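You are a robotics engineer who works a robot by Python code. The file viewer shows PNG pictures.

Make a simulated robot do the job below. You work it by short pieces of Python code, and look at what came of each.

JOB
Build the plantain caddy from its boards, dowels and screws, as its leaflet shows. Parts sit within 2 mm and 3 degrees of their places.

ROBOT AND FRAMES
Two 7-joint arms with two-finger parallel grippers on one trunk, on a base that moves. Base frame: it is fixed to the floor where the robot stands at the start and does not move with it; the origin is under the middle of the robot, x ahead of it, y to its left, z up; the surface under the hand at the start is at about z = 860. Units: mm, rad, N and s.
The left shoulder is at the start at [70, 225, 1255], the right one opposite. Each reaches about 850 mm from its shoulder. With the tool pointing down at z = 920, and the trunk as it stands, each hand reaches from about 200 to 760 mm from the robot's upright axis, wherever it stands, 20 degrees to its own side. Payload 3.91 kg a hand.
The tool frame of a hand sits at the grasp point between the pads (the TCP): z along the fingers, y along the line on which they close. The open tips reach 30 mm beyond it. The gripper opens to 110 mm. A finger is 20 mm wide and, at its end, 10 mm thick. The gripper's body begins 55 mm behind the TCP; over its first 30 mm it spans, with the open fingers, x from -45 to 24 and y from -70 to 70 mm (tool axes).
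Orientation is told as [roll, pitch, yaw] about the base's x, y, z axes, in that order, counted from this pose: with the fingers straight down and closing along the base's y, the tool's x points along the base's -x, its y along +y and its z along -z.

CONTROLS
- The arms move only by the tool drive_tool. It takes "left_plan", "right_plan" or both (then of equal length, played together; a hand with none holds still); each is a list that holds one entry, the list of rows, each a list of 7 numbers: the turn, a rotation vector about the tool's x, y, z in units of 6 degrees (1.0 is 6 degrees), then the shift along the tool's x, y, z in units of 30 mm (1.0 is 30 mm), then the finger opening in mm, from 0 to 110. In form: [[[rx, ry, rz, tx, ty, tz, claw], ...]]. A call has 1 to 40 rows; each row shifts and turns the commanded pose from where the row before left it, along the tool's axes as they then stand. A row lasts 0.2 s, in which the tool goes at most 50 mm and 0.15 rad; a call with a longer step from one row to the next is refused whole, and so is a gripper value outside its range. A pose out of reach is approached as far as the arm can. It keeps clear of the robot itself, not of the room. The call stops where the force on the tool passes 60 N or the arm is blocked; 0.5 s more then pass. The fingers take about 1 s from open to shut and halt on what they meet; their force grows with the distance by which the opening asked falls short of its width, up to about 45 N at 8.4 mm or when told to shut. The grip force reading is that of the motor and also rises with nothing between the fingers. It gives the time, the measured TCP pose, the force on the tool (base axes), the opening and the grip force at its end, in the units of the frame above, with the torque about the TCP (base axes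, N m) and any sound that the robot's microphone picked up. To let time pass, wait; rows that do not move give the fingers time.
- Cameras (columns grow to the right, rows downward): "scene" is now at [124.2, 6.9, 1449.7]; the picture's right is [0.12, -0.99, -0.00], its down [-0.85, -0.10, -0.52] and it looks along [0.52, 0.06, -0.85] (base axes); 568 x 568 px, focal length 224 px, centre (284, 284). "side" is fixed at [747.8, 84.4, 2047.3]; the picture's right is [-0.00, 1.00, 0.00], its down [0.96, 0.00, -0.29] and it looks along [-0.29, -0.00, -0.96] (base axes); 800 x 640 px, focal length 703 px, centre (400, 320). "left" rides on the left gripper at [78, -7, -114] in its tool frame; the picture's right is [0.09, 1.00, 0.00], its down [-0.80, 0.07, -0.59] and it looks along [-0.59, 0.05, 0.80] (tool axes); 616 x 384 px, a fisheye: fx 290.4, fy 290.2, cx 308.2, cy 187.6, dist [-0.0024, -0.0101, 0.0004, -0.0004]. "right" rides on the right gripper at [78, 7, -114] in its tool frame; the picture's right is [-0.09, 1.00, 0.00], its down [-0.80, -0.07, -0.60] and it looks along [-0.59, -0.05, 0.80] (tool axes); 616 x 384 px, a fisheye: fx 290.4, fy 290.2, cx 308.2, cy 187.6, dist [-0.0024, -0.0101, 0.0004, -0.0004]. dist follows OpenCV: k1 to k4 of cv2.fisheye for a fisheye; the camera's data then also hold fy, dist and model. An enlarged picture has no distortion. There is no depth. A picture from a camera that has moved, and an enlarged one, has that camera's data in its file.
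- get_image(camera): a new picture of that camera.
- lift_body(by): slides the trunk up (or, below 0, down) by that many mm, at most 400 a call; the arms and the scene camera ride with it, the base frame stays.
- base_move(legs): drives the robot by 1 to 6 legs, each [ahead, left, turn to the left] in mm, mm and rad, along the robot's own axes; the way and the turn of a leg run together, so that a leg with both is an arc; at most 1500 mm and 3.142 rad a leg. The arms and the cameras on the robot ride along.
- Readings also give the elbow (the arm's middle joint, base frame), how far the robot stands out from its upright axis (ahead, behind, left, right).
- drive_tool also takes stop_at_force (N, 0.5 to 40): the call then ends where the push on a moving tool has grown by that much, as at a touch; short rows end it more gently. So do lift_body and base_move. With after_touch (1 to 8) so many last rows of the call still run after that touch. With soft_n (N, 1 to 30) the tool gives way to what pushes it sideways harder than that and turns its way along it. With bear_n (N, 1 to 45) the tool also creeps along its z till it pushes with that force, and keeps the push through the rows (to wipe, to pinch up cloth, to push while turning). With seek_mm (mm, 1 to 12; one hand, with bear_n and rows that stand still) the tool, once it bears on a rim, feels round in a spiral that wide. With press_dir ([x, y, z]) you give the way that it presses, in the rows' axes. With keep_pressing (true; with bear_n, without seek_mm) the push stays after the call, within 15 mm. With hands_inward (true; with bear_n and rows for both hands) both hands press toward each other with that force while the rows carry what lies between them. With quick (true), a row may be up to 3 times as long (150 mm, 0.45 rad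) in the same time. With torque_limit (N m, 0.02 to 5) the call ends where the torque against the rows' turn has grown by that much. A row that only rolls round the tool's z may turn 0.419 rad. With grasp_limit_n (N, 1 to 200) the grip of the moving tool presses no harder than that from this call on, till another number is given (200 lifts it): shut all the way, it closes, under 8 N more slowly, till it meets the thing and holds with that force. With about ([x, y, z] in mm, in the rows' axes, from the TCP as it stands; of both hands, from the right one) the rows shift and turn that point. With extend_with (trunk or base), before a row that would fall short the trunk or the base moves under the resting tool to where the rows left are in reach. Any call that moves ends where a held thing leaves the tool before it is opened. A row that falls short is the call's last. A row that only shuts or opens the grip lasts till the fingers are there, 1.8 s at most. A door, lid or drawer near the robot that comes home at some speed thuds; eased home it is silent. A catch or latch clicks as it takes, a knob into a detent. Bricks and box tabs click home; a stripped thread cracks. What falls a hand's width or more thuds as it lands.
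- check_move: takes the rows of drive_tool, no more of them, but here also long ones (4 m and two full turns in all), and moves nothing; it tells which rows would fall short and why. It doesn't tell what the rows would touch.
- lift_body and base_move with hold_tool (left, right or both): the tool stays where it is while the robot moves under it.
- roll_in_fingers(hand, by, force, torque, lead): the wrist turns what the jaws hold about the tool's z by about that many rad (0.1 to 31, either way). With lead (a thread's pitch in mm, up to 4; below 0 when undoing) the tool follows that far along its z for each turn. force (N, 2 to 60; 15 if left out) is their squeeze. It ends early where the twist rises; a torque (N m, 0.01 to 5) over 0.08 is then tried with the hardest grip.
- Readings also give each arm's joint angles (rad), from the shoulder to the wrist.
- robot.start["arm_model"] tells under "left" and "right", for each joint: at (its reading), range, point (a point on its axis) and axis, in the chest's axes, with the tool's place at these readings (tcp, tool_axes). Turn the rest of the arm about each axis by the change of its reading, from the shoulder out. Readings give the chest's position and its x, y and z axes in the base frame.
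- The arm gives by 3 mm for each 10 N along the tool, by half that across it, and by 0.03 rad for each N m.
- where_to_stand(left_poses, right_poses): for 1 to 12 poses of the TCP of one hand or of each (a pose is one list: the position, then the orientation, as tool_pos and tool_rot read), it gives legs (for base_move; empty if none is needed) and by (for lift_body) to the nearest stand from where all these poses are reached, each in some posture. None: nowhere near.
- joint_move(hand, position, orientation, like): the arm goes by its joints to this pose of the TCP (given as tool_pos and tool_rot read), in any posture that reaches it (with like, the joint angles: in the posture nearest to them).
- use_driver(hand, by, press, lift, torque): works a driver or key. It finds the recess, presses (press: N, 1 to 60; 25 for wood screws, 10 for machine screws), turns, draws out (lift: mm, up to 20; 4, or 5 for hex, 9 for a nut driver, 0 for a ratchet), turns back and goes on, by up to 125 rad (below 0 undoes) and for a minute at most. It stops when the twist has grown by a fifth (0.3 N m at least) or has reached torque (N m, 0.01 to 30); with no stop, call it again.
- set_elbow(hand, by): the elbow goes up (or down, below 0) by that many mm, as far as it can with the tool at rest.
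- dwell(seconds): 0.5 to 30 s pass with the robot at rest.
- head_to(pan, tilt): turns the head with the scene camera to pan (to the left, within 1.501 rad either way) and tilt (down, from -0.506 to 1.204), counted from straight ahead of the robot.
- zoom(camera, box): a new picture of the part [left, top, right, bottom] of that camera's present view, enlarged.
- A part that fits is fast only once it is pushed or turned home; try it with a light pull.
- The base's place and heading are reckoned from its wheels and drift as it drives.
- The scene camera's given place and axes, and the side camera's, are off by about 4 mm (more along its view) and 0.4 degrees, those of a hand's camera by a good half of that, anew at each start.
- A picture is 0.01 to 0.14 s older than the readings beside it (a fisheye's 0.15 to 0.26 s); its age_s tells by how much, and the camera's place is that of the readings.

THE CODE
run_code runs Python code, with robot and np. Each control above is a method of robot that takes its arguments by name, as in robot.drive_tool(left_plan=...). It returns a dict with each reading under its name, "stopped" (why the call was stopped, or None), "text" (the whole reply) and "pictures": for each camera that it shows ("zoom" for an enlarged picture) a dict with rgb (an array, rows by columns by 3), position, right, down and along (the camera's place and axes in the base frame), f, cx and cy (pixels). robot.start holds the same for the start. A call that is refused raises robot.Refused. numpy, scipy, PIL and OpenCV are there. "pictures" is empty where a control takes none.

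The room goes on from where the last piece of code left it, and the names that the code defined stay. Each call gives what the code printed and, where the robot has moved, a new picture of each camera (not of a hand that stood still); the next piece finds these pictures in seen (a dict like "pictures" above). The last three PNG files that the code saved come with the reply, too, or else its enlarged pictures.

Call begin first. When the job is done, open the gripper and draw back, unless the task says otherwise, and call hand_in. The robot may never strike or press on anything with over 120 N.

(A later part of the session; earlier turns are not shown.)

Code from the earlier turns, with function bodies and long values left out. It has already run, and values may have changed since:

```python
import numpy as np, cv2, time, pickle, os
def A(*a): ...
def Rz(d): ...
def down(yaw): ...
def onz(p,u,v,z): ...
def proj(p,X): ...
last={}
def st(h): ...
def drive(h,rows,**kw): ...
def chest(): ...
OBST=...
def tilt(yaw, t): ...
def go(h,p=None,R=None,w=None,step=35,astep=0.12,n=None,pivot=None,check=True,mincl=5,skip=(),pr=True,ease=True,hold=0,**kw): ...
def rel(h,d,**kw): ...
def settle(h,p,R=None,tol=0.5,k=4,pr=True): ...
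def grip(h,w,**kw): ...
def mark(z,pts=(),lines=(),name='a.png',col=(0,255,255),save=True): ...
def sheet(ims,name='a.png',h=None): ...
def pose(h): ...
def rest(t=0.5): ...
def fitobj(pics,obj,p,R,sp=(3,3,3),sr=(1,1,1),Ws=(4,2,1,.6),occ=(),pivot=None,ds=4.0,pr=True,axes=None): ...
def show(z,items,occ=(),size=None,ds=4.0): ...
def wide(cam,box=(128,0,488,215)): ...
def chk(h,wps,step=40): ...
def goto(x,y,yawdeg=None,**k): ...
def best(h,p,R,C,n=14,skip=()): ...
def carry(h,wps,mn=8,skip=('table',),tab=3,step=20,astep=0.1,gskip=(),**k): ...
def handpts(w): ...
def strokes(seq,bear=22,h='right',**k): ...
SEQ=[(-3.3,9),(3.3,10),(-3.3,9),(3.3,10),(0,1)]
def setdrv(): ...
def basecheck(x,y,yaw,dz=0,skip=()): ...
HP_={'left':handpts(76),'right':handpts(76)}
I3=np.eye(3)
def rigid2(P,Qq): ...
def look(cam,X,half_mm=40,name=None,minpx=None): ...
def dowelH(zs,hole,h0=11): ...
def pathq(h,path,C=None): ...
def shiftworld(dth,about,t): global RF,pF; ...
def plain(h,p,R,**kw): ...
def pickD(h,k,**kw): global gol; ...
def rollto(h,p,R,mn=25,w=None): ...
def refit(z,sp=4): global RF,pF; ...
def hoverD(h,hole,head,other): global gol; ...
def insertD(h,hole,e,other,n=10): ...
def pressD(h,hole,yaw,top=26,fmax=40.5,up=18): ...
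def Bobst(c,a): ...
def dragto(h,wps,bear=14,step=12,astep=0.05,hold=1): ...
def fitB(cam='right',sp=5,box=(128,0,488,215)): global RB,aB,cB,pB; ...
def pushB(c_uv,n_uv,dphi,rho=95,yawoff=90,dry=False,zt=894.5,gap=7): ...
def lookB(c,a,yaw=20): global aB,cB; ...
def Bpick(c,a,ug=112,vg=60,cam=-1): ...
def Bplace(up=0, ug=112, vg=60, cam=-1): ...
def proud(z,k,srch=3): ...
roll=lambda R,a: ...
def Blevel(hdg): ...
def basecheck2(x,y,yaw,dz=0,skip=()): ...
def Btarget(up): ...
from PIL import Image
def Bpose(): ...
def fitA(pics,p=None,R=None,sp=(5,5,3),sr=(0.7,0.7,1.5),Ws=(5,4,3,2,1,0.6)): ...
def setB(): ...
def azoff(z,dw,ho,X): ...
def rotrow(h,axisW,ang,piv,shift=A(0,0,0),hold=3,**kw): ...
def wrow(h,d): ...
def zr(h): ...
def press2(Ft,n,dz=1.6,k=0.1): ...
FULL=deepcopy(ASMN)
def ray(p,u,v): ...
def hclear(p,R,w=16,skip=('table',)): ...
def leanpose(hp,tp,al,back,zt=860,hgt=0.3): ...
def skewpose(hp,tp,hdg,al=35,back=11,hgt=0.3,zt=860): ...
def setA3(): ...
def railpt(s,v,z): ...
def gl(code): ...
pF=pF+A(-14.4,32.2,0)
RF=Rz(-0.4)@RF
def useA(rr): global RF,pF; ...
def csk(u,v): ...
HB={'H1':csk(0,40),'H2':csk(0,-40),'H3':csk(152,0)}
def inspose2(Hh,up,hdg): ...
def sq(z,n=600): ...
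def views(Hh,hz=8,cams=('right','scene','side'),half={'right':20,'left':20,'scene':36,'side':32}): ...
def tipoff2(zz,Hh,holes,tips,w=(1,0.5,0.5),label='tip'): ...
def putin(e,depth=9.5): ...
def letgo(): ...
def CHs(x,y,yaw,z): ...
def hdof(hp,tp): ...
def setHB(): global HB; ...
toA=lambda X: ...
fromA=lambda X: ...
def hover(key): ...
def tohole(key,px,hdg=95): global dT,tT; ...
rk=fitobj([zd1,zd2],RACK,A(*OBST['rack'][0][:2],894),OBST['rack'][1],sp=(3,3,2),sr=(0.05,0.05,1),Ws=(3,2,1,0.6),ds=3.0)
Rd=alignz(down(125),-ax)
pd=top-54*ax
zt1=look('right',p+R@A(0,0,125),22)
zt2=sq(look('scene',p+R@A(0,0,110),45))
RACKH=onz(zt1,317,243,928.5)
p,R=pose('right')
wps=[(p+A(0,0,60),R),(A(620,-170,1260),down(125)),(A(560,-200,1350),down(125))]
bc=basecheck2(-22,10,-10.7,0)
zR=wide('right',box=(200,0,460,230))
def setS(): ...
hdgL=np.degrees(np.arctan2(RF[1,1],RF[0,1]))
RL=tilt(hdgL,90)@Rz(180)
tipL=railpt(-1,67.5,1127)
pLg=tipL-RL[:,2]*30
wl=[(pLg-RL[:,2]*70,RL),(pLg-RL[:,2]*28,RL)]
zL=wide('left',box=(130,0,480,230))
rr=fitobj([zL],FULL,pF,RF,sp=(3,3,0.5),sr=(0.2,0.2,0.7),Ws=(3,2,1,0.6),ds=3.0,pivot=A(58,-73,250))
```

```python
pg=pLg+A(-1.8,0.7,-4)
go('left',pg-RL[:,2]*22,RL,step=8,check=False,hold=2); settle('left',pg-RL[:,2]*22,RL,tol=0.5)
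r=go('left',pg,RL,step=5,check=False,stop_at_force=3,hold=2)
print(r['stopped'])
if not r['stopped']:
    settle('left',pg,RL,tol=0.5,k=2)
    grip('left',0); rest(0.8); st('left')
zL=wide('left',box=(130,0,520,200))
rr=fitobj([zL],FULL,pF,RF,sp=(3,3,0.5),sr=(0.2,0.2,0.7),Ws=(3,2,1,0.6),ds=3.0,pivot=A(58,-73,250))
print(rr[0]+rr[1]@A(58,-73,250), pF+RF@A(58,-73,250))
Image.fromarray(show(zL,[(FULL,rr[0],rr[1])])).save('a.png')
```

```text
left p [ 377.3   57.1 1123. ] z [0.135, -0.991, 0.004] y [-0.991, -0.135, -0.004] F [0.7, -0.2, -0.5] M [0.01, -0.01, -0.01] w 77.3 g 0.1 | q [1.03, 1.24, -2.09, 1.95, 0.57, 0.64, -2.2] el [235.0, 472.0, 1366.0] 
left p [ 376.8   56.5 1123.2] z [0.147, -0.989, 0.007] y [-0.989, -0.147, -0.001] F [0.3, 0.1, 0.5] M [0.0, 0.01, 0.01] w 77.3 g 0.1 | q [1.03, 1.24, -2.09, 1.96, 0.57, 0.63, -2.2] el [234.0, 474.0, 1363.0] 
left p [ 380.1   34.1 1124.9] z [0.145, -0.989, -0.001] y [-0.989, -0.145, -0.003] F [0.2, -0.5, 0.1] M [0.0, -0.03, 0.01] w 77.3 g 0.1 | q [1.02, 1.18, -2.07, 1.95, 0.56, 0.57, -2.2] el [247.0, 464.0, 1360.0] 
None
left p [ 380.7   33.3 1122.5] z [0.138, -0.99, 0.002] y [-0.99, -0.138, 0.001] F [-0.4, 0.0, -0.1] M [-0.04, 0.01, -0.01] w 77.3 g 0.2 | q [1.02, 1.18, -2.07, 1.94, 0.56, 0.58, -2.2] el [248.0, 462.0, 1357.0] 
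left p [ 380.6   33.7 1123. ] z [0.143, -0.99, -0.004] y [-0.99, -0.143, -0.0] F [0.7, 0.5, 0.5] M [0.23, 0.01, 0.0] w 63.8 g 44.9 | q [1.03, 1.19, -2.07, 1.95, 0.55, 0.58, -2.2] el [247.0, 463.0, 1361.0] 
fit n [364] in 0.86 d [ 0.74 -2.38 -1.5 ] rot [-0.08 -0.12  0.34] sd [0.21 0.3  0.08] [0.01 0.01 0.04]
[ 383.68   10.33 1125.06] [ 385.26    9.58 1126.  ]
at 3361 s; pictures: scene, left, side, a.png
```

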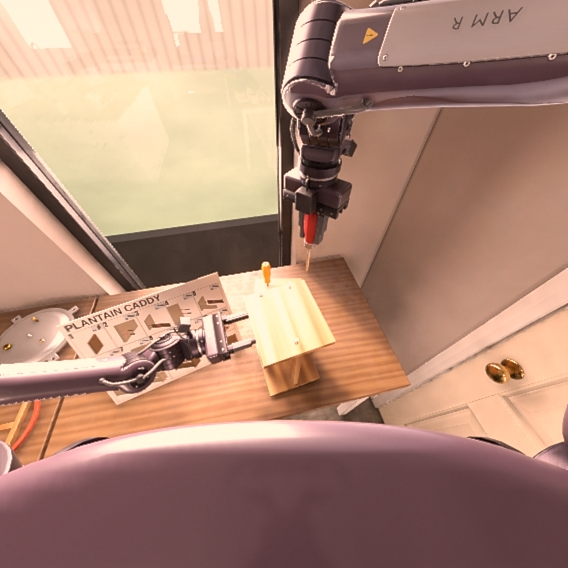

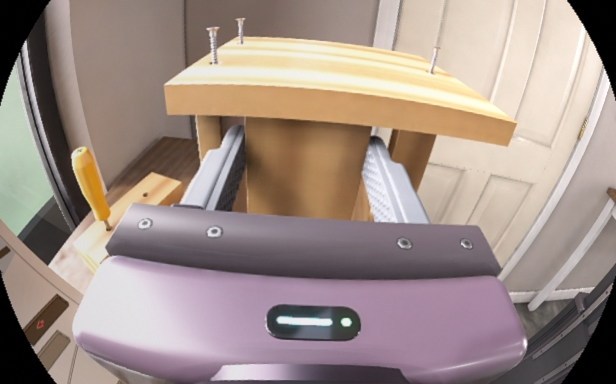

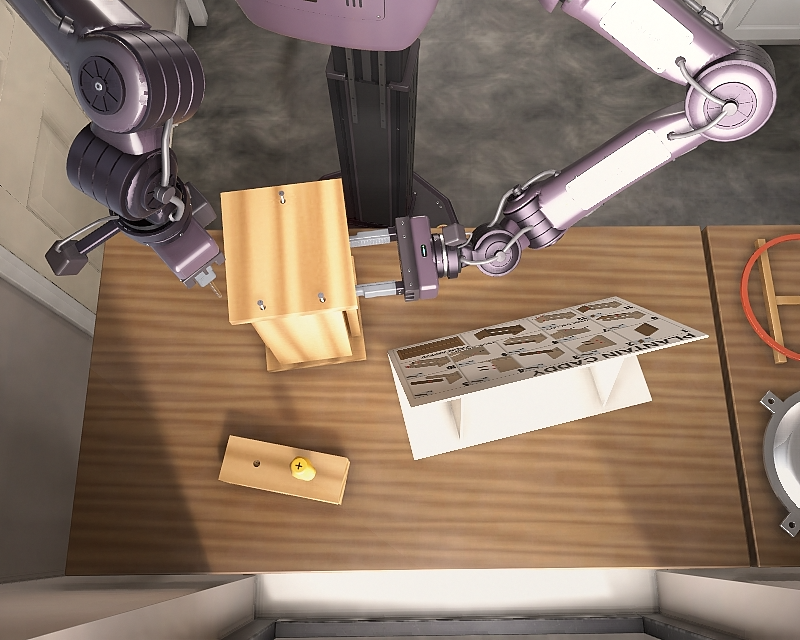

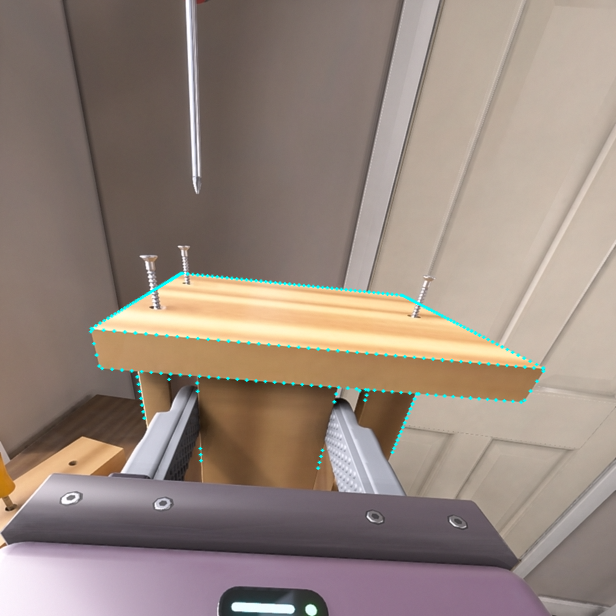

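```python
DT=A(0,0,136)
pF=pF+A(-1.0,0.5,0); setA3(); setS()
def overhead(key,hz,off=(0,0),yaw=180,up=5,pre=True):
    X=HB[key]+A(off[0],off[1],hz); Rd=down(yaw); pt=X+A(0,0,up)-Rd@DT
    if pre:
        p,R=pose('right'); zt=max(p[2],1162+24+136+18)
        wps=[(A(p[0],p[1],zt),R),(A(pt[0],pt[1],zt),Rd)]
        carry('right',wps,mn=10,step=25,skip=('table',)+(('s1','s2','s3') if False else ()))
    go('right',pt,Rd,step=6,hold=2,check=False,stop_at_force=3); settle('right',pt,Rd,tol=0.4)
    rest(0.8)
    return views(X,hz=2,cams=('right','left','scene'),half={'right':14,'left':13,'scene':36}),X
zz,Xh=overhead('H2',22.5,(1.2,1.6),yaw=185)
```

```text
gate ([(24, 's1'), (24, 's2'), (48, 'B')], 1210)
right p [ 448.2  -13.1 1350.6] z [0.003, 0.002, -1.0] y [0.087, -0.996, -0.002] F [-0.2, 0.6, -1.0] M [-0.02, -0.01, 0.04] w 26.6 g 44.7 | q [2.44, -0.08, -2.1, 1.46, -1.05, 0.92, -0.29] el [212.0, -224.0, 1656.0] 
right p [ 448.   -12.4 1324.1] z [-0.002, -0.005, -1.0] y [0.085, -0.996, 0.005] F [-0.1, -0.1, -0.7] M [0.0, -0.01, 0.0] w 26.6 g 44.9 | q [2.4, -0.08, -2.1, 1.49, -1.04, 0.86, -0.26] el [221.0, -223.0, 1644.0] 
right p [ 449.5  -13.  1325.4] z [-0.004, -0.0, -1.0] y [0.094, -0.996, 0.0] F [0.2, 0.1, -1.3] M [0.0, 0.01, 0.0] w 26.6 g 44.7 | q [2.4, -0.08, -2.1, 1.48, -1.04, 0.87, -0.28] el [218.0, -224.0, 1645.0]
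at 3369 s; pictures: scene, right, side, a.png
```

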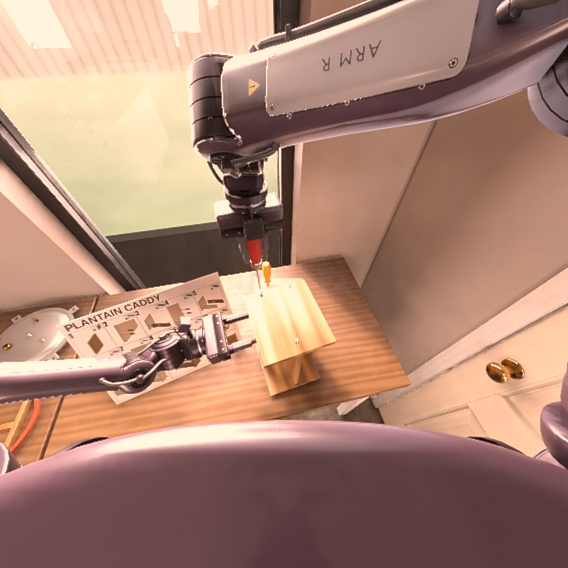

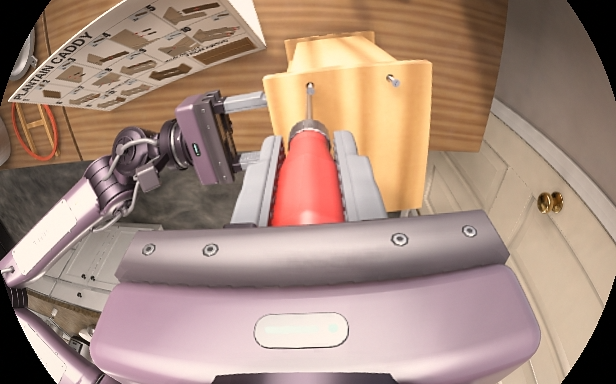

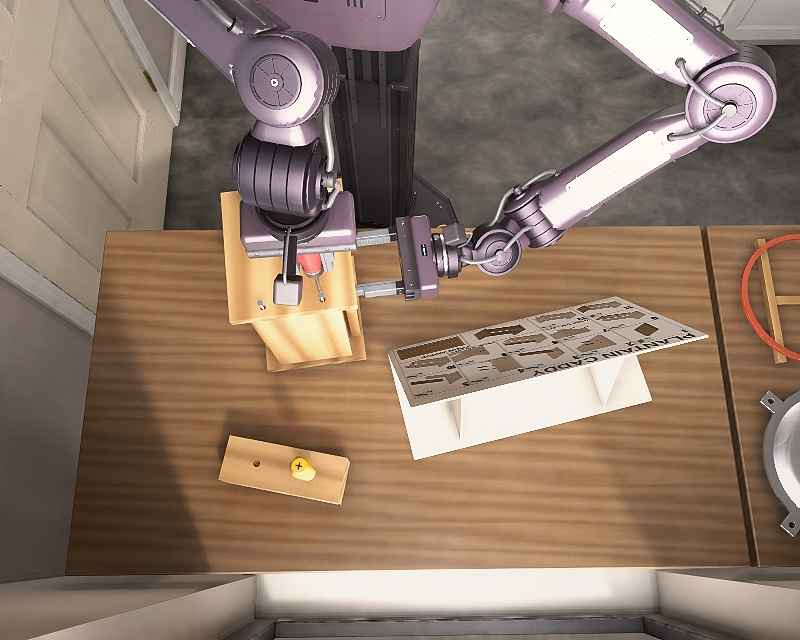

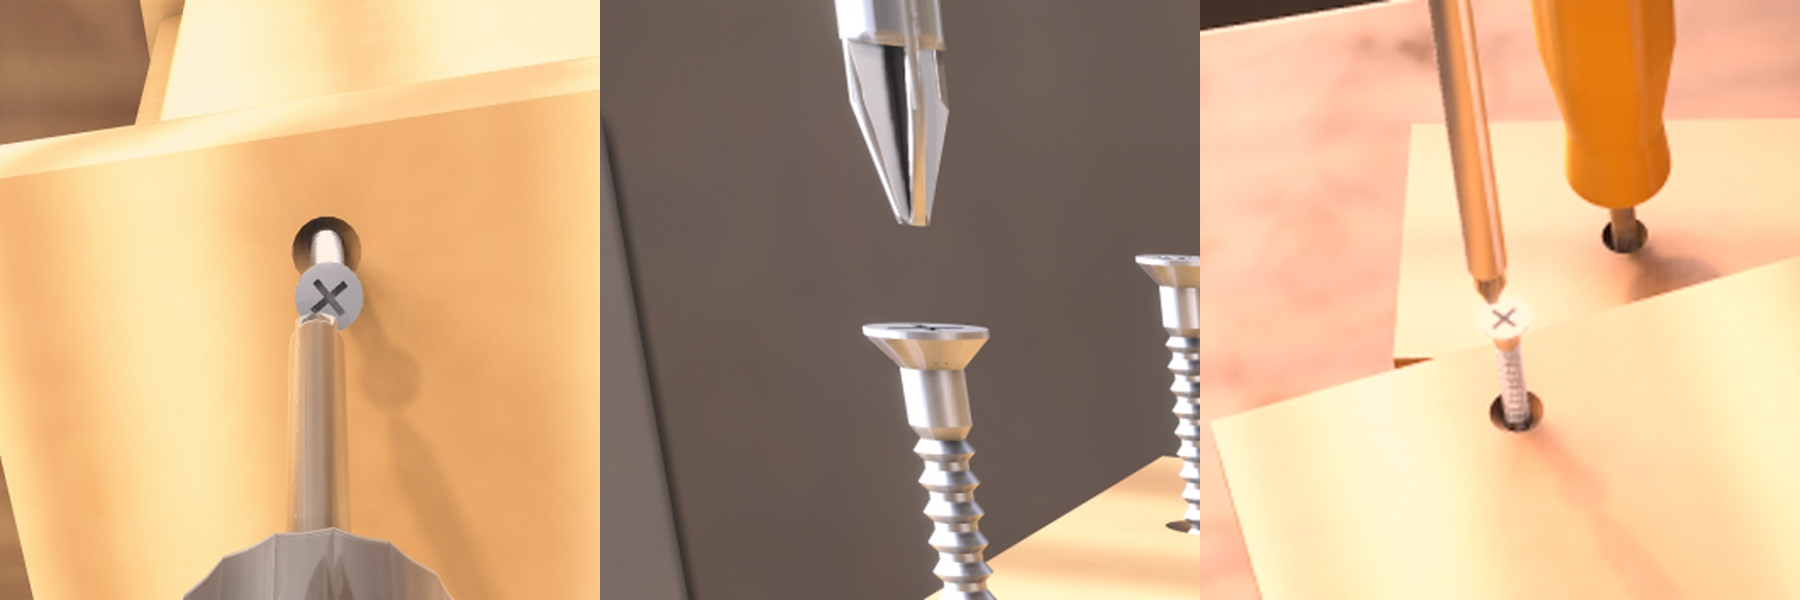

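```python
e=tipoff2(zz,Xh,[(329,297),(326,328),(304,318)],[(316,314),(314,223),(294,303)],w=(1,1,0.3))
def centre(e,up=1.5):
    p,R=pose('right'); p1=p+A(-e[0],-e[1],up-e[2])
    go('right',p1,R,n=2,hold=2,check=False,pr=False); settle('right',p1,R,tol=0.35,k=4)
    rest(0.7); print('resid',pose('right')[0]-p1)
    return views(Xh,hz=2,cams=('right','left','scene'),half={'right':14,'left':13,'scene':36})
zz=centre(e,2.0)
```

```text
tip [-0.46  1.35  5.5 ] res [0.33, 0.26, 0.56]
right p [ 449.7  -13.1 1321.2] z [-0.009, 0.002, -1.0] y [0.094, -0.996, -0.003] F [0.1, 0.0, -1.4] M [0.02, 0.01, 0.04] w 26.6 g 45.0 | q [2.38, -0.08, -2.1, 1.48, -1.03, 0.86, -0.28] el [224.0, -223.0, 1643.0] 
resid [ 0.52  1.54 -0.33]
at 3374 s; pictures: scene, right, left, side, a.png
```

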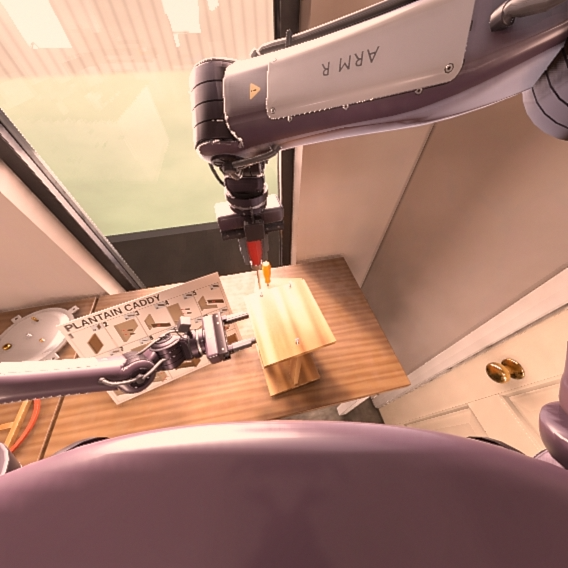

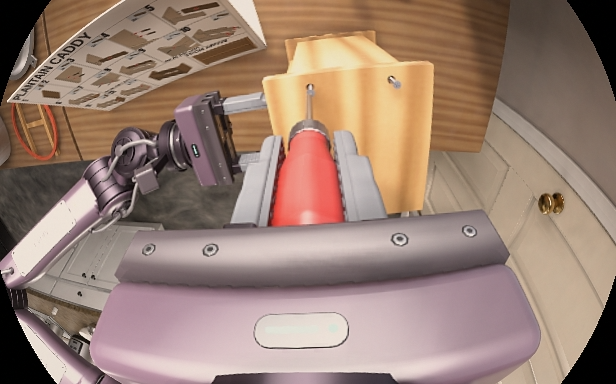

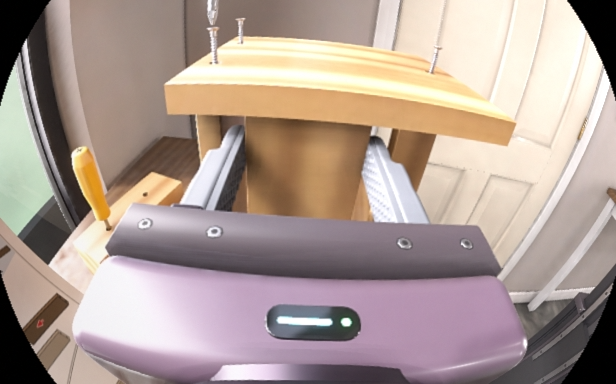

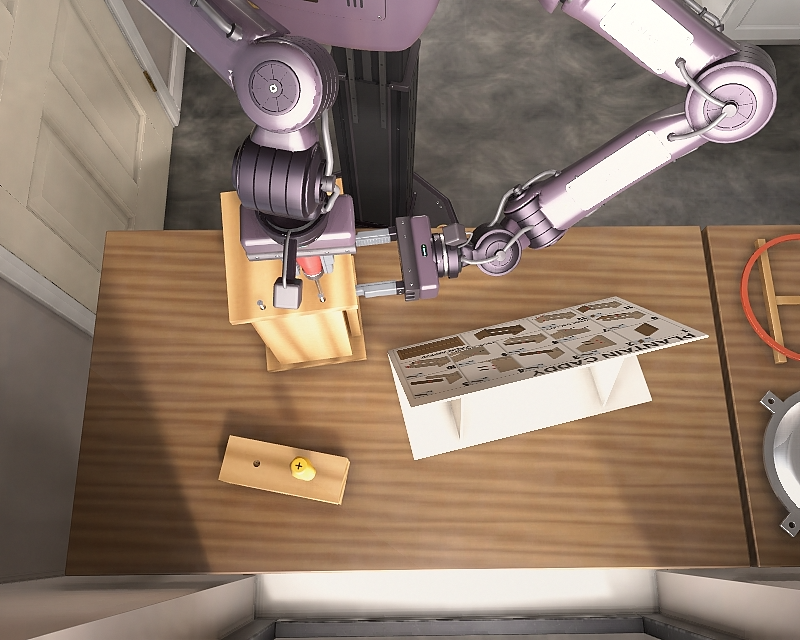

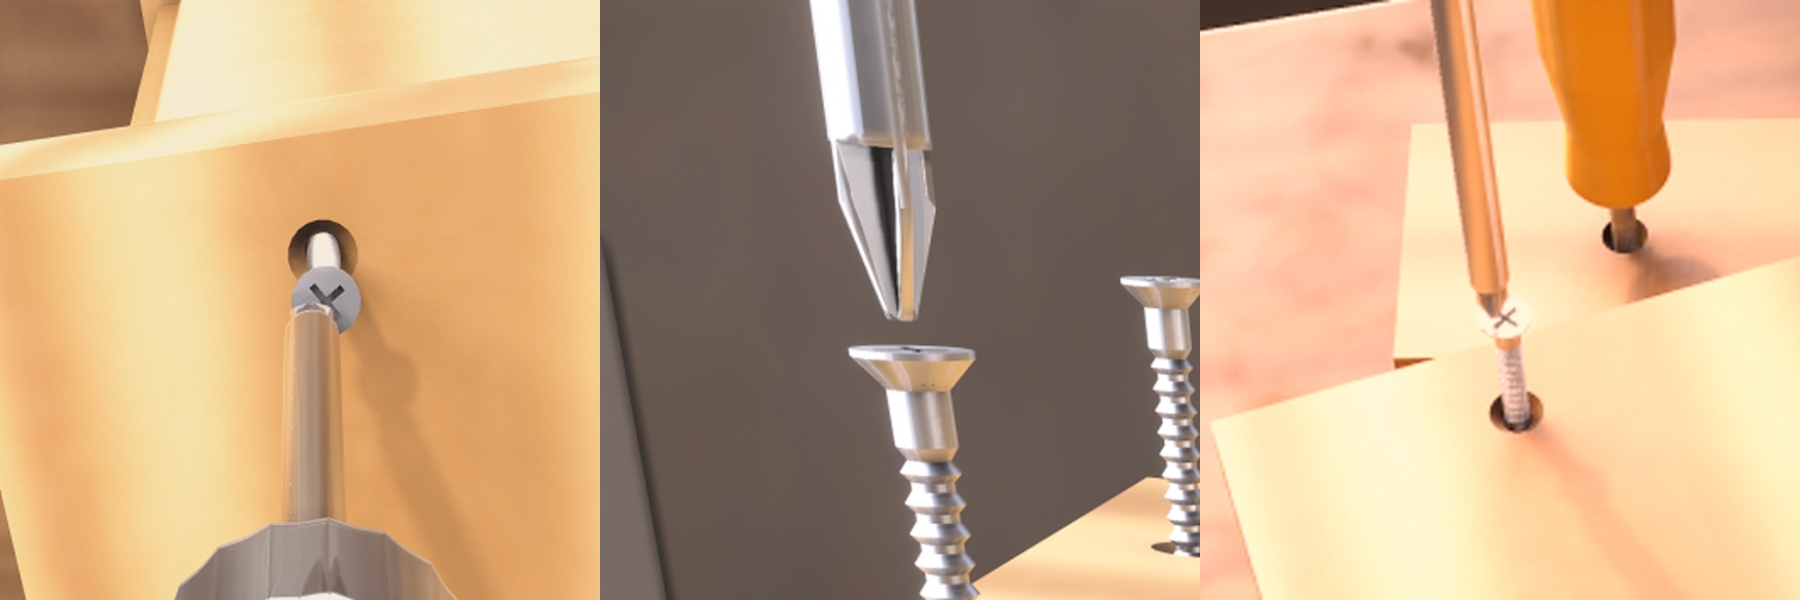

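```python
e=tipoff2(zz,Xh,[(326,300),(312,350),(305,320)],[(313,305),(302,318),(295,316)],w=(1,1,0.3))
def tipnow():
    p,R=pose('right'); return p+R@DT
def tipto(T,tol=0.5,k=7):
    for i in range(k):
        er=tipnow()-T
        print(np.round(er,2),end=' ')
        if np.hypot(*er[:2])<tol and abs(er[2])<1.2: break
        d=-er*0.8
        rows=[wrow('right',d+A(0,0,2.5)),wrow('right',A(0,0,-2.5)),zr('right'),zr('right'),zr('right')]
        drive('right',rows)
    print()
Th=tipnow()-e
tipto(Th+A(0,0,1.8))
rest(0.6)
def V3(): return views(Xh,hz=2,cams=('right','left','scene'),half={'right':14,'left':13,'scene':36})
zz=V3(); print(tipnow()-Th)
```

```text
tip [-0.13  1.4   1.75] res [0.14, 0.12, 0.14]
[-0.13  1.4  -0.05] [-0.52 -0.13 -0.54] [-0.12 -0.03 -0.44] 
[-0.19 -0.05  2.26]
at 3377 s; pictures: scene, left, side, a.png
```

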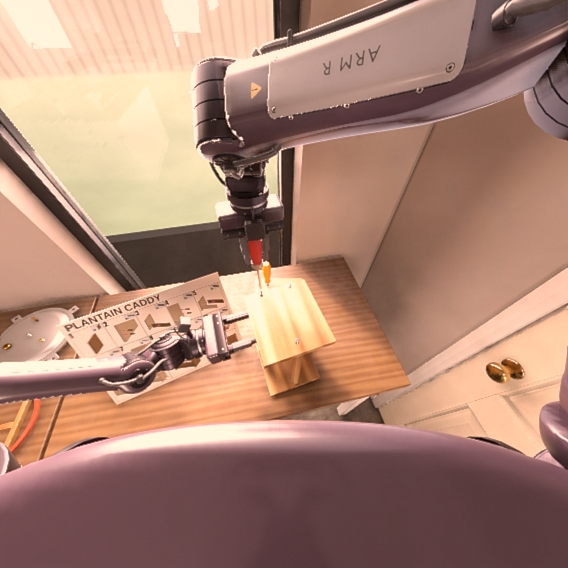

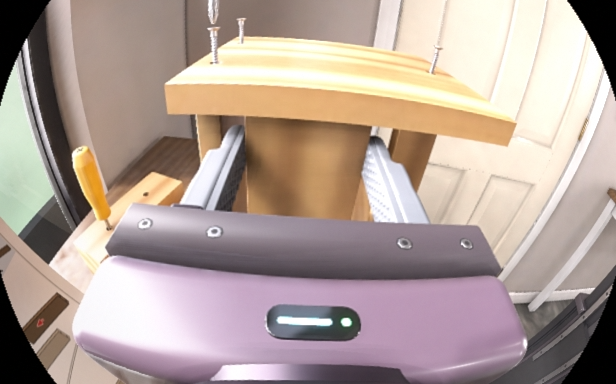

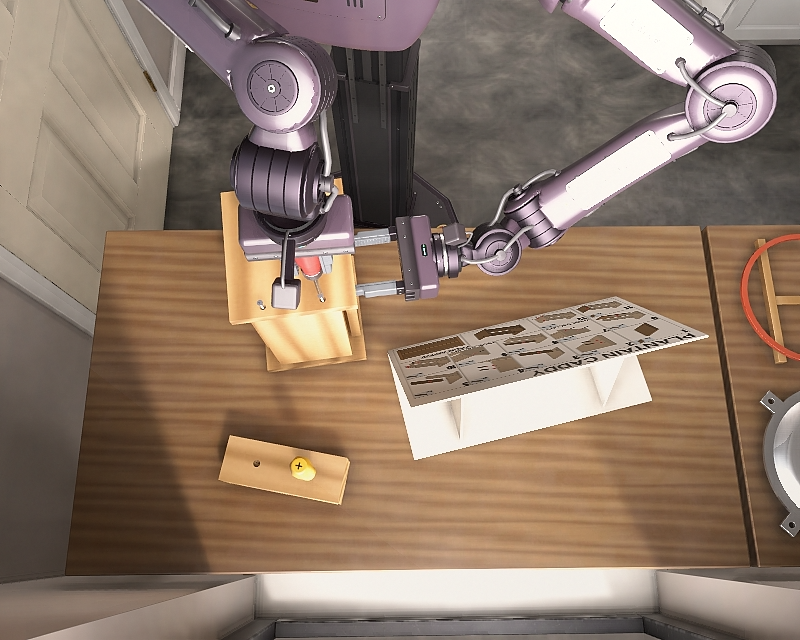

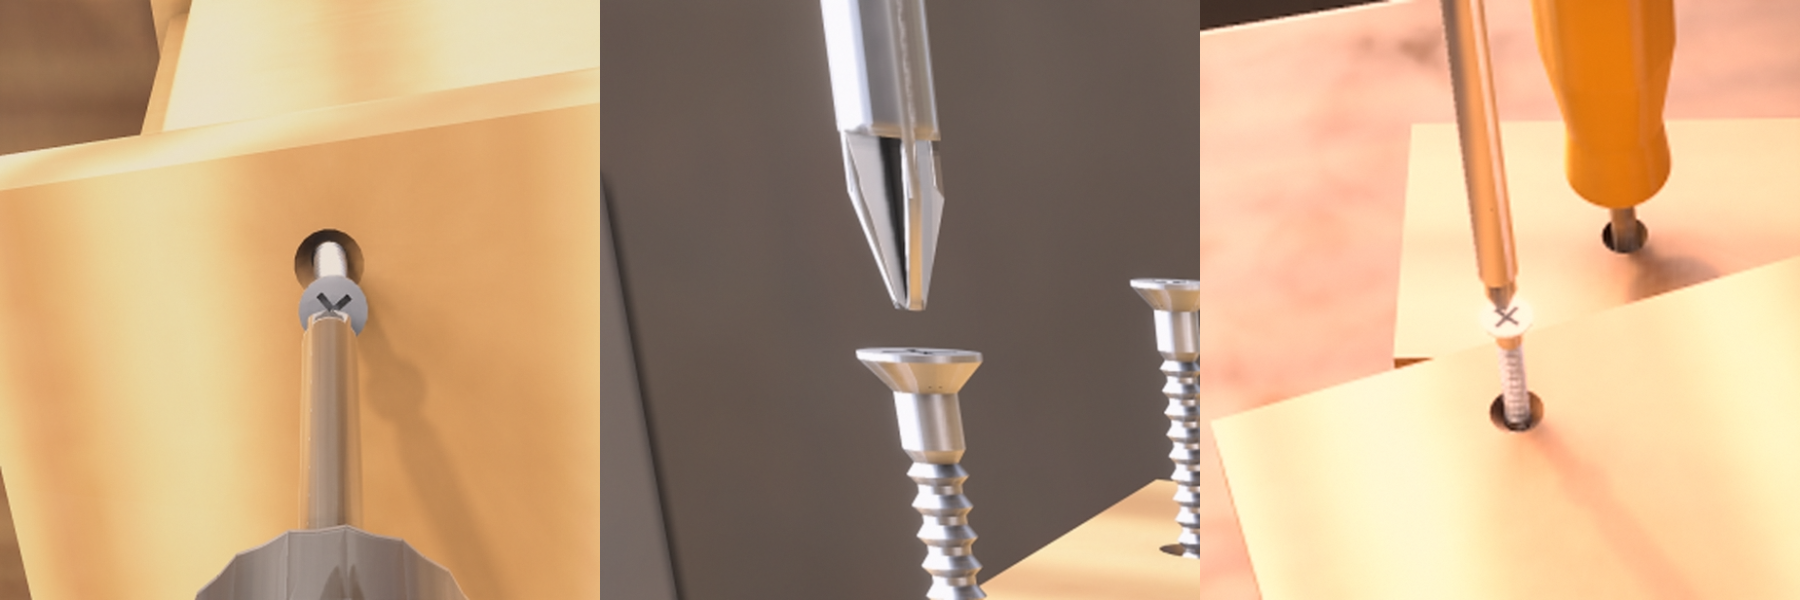

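```python
r=rel('right',A(0,0,-6.5),n=6,hold=1,check=False,stop_at_force=4)
rest(0.6); st('right'); print(tipnow()-Th)
zz=V3()
```

```text
right p [ 450.2  -14.8 1316.7] z [-0.009, 0.002, -1.0] y [0.094, -0.996, -0.003] F [-0.6, -0.6, 1.7] M [-0.01, 0.07, -0.04] w 26.6 g 44.2 | q [2.37, -0.08, -2.11, 1.48, -1.03, 0.86, -0.28] el [226.0, -226.0, 1635.0] 
right p [ 450.2  -14.9 1316.7] z [-0.009, 0.002, -1.0] y [0.094, -0.996, -0.003] F [-0.6, -1.4, 2.9] M [-0.04, 0.05, 0.03] w 26.6 g 44.8 | q [2.37, -0.08, -2.11, 1.48, -1.03, 0.85, -0.28] el [226.0, -226.0, 1635.0] 
[ 1.14 -0.14 -2.64]
at 3379 s; pictures: scene, right, left, side, a.png
```

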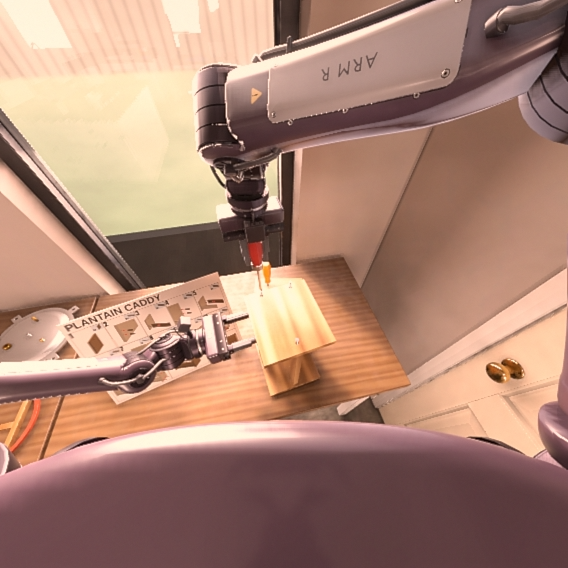

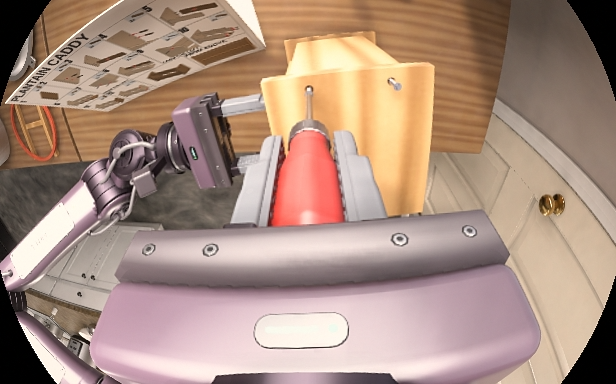

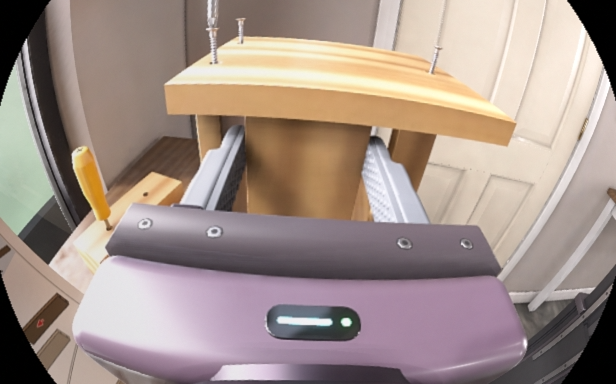

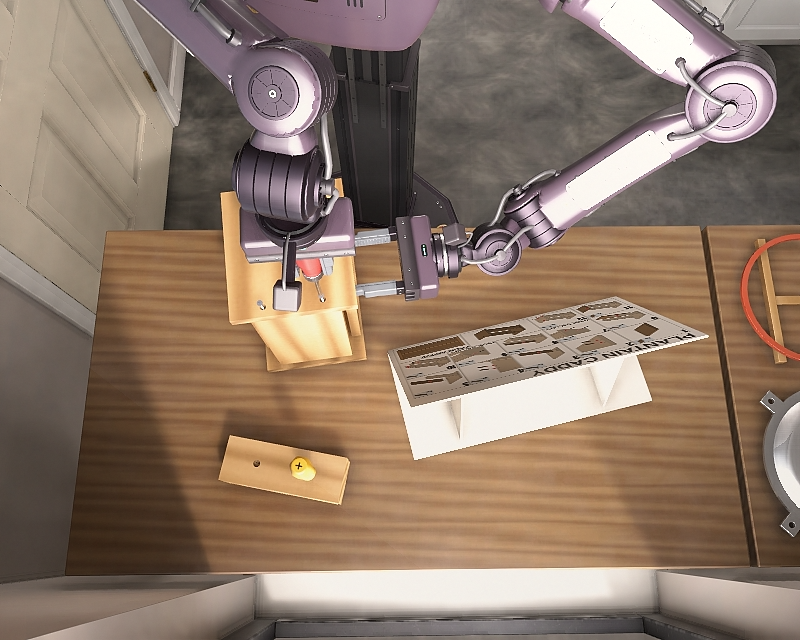

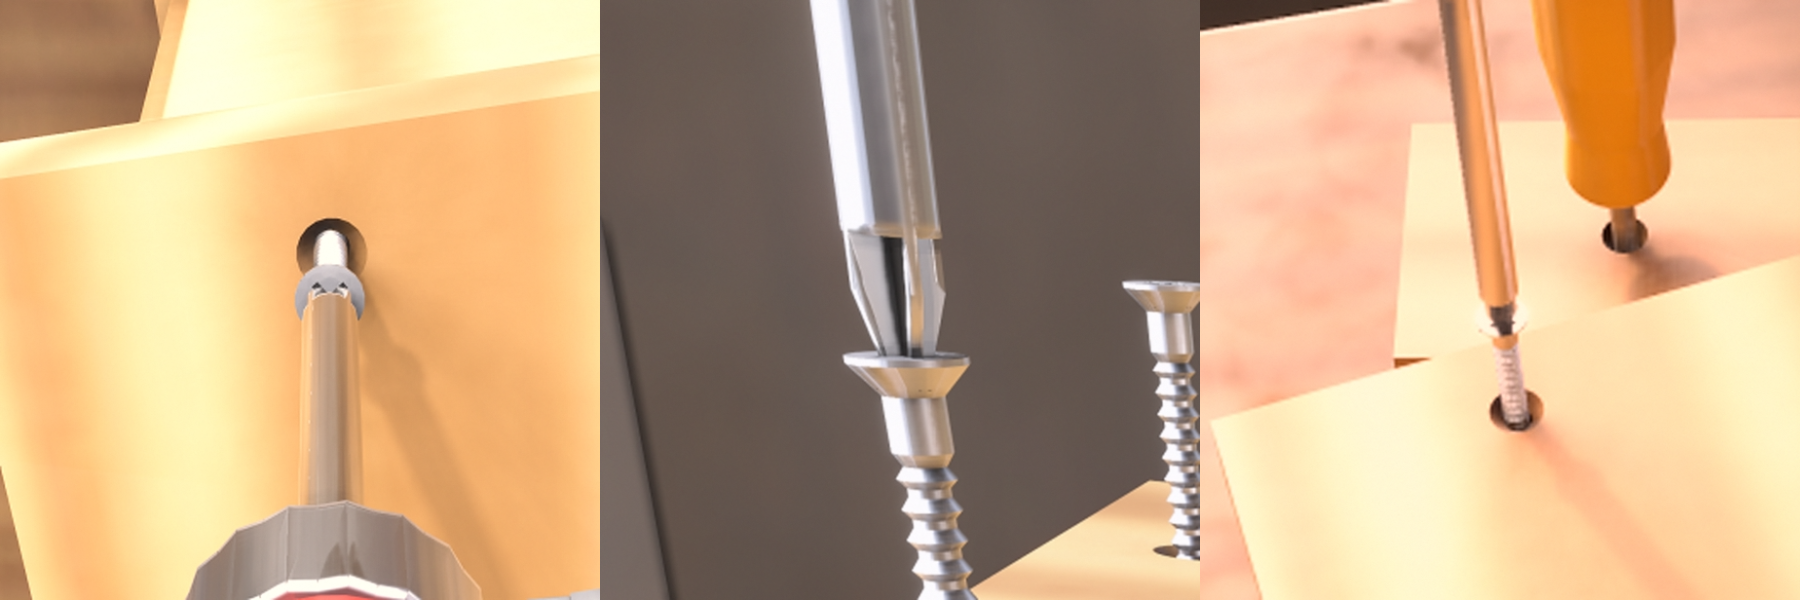

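```python
lean=onz(zz[0],330,298,1183.5)-onz(zz[0],331.5,250,1161); print(lean)
d=A(-lean[0],-lean[1],0); d=d*min(1,2.5/np.linalg.norm(d))
rel('right',d,n=2,hold=2,check=False)
z0=tipnow()[2]
r=strokes([(0,5),(2.4,14),(0,2)],bear=22)
print(tipnow()-Th); st('left')
def VL(key,hz=11):
    z=sq(look('left',HB[key]+A(0,0,hz),19)); z2=sq(look('scene',HB[key]+A(0,0,hz),36)); sheet([z['rgb'],z2['rgb']],'a.png'); return z
z=VL('H2')
```

```text
[ 1.8   0.19 22.5 ]
right p [ 448.9  -14.2 1317. ] z [-0.008, 0.002, -1.0] y [0.094, -0.996, -0.003] F [-0.1, 0.6, 1.7] M [0.01, -0.01, 0.01] w 26.6 g 44.8 | q [2.38, -0.07, -2.1, 1.49, -1.03, 0.85, -0.27] el [224.0, -226.0, 1641.0] 
right p [ 446.2  -14.2 1315.2] z [-0.016, 0.001, -1.0] y [-0.744, 0.668, 0.013] F [-2.4, -2.3, 20.8] M [-0.21, 0.34, 0.09] w 26.6 g 44.8 | q [2.1, -0.02, -1.77, 1.35, -1.5, 0.57, 1.88] el [267.0, -246.0, 1575.0] 
[-3.83  0.44 -4.13]
left p [ 380.5   34.  1122.5] z [0.141, -0.99, -0.008] y [-0.99, -0.141, -0.001] F [3.8, 2.5, 0.1] M [0.0, 0.0, -0.05] w 63.8 g 44.5 | q [1.06, 1.18, -2.11, 1.95, 0.57, 0.57, -2.19] el [249.0, 463.0, 1360.0]
at 3385 s; pictures: scene, right, left, side, a.png
```

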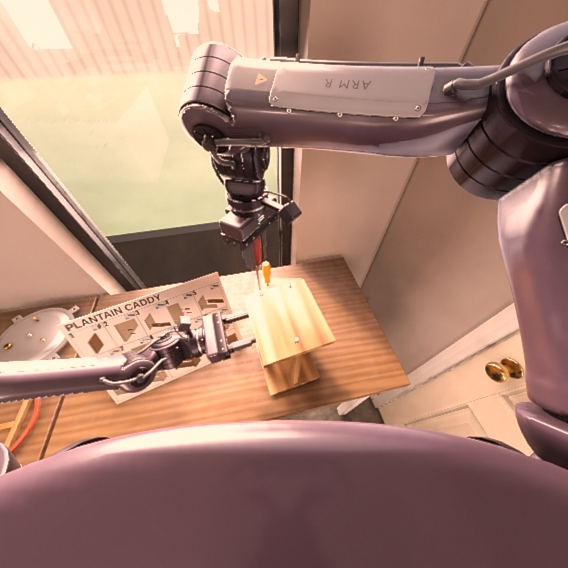

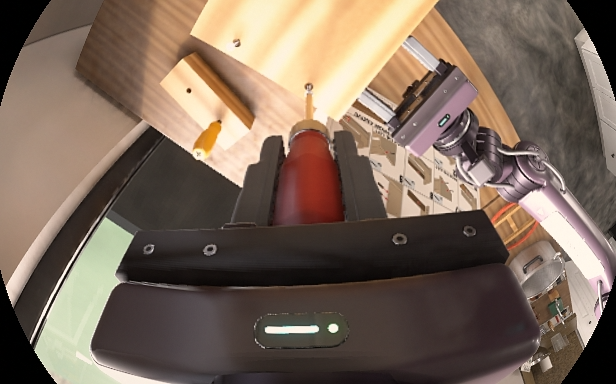

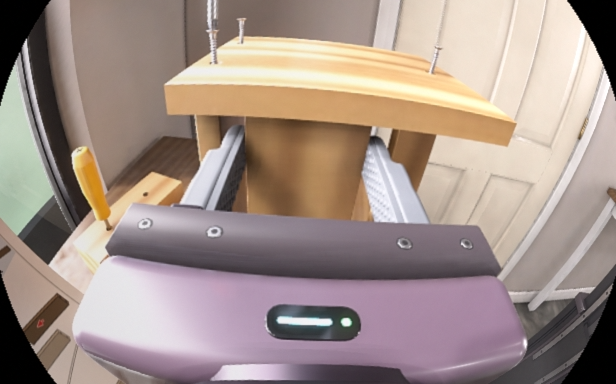

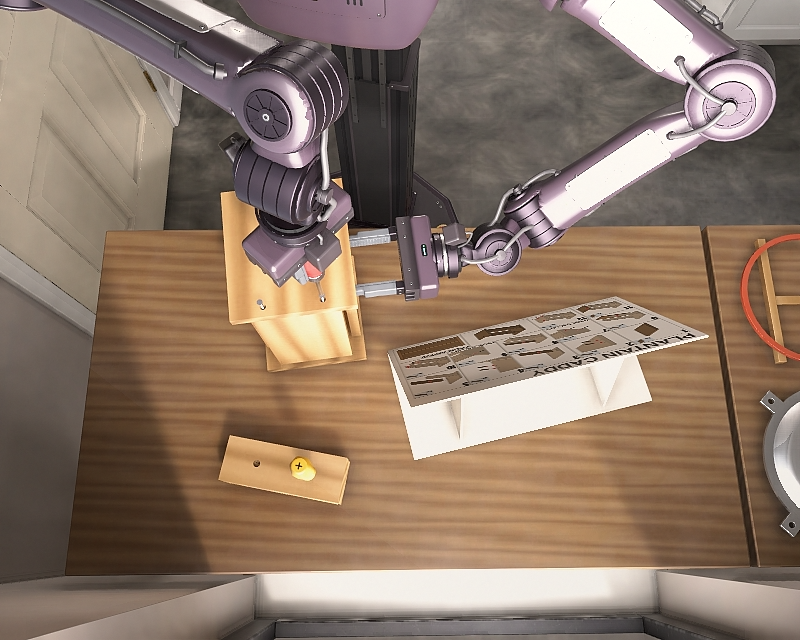

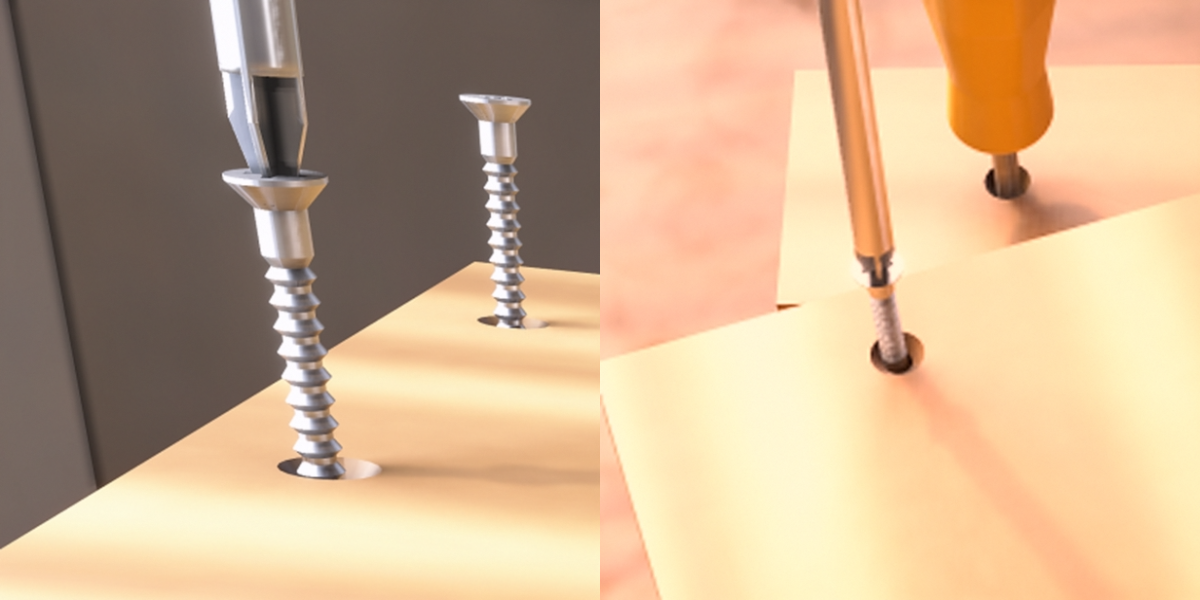

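```python
zA=zz
zB=[sq(look('right',HB['H2']+A(0,0,15),14)),z,sq(look('scene',HB['H2']+A(0,0,11),36))]
hB=tipoff2(zB[1:],HB['H2'],[(329,467),(297,353)],[(275,177),(279,270)],w=(1,1),label='head now')
hA=tipoff2([zA[0],zA[2]],HB['H2'],[(331.5,250),(317,411)],[(330,298),(302,321)],w=(1,1),label='head before')
p,R=pose('right'); print('model tip now',p+R@DT-HB['H2'],R[:,0])
print('model tip before',Th+A(1.14,-0.14,-2.64)-HB['H2'])
sheet([mark(zB[0],pts=[p+R@A(0,0,133.4),p+R@A(0,0,100),p+R@A(0,0,70)],save=False)],'a.png')
```

```text
head now [ 0.95  1.08 20.82] res [0.32, 0.32]
head before [ 1.43  0.3  21.29] res [0.12, 0.12]
model tip now [-2.01 -0.11 17.5 ] [-0.67 -0.74  0.01]
model tip before [ 2.54 -0.35 18.7 ]
at 3385 s; pictures: a.png
```

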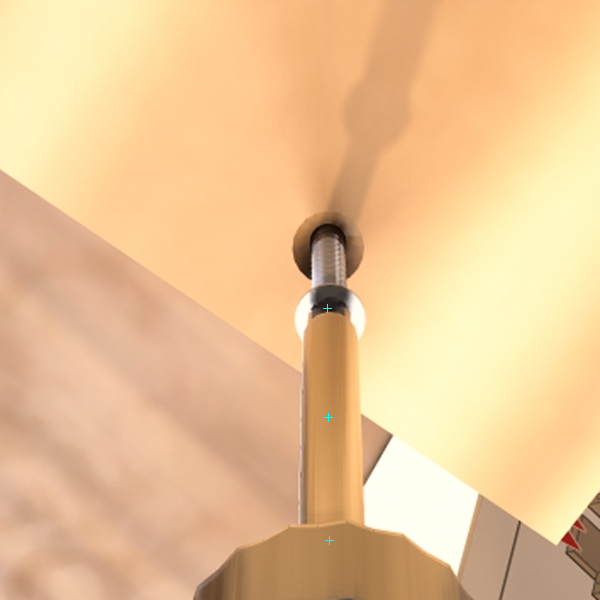

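```python
def seqs(n,key,zend=None):
    for i in range(n):
        r=strokes(SEQ,bear=25)
        t=tipnow()-HB[key]
        print('   tip',np.round(t,1),'L',np.round(last['left_force'],1),np.round(last['left_moment'],2), 'heard' if 'heard' in r['text'] else '')
        if r['stopped'] or (zend is not None and t[2]<zend): break
seqs(2,'H2')
z=VL('H2')
```

```text
right p [ 447.1  -14.2 1313. ] z [-0.016, -0.002, -1.0] y [-0.744, 0.668, 0.011] F [-2.0, -0.8, 22.1] M [-0.21, 0.33, 0.11] w 26.6 g 45.0 | q [2.09, -0.03, -1.77, 1.35, -1.5, 0.56, 1.88] el [269.0, -246.0, 1575.0] 
   tip [-1.5 -0.2 15. ] L [ 2.5  0.9 -0.2] [ 0.07 -0.04 -0.03] 
right p [ 446.8  -13.9 1311.9] z [-0.01, -0.001, -1.0] y [-0.744, 0.668, 0.007] F [-2.9, -2.7, 24.6] M [-0.43, 0.41, 0.06] w 26.6 g 45.3 | q [2.08, -0.02, -1.76, 1.36, -1.5, 0.55, 1.89] el [269.0, -250.0, 1575.0] 
   tip [-0.9  0.3 13.9] L [3.5 1.8 0.3] [0.   0.03 0.21]
at 3402 s; pictures: scene, right, side, a.png
```

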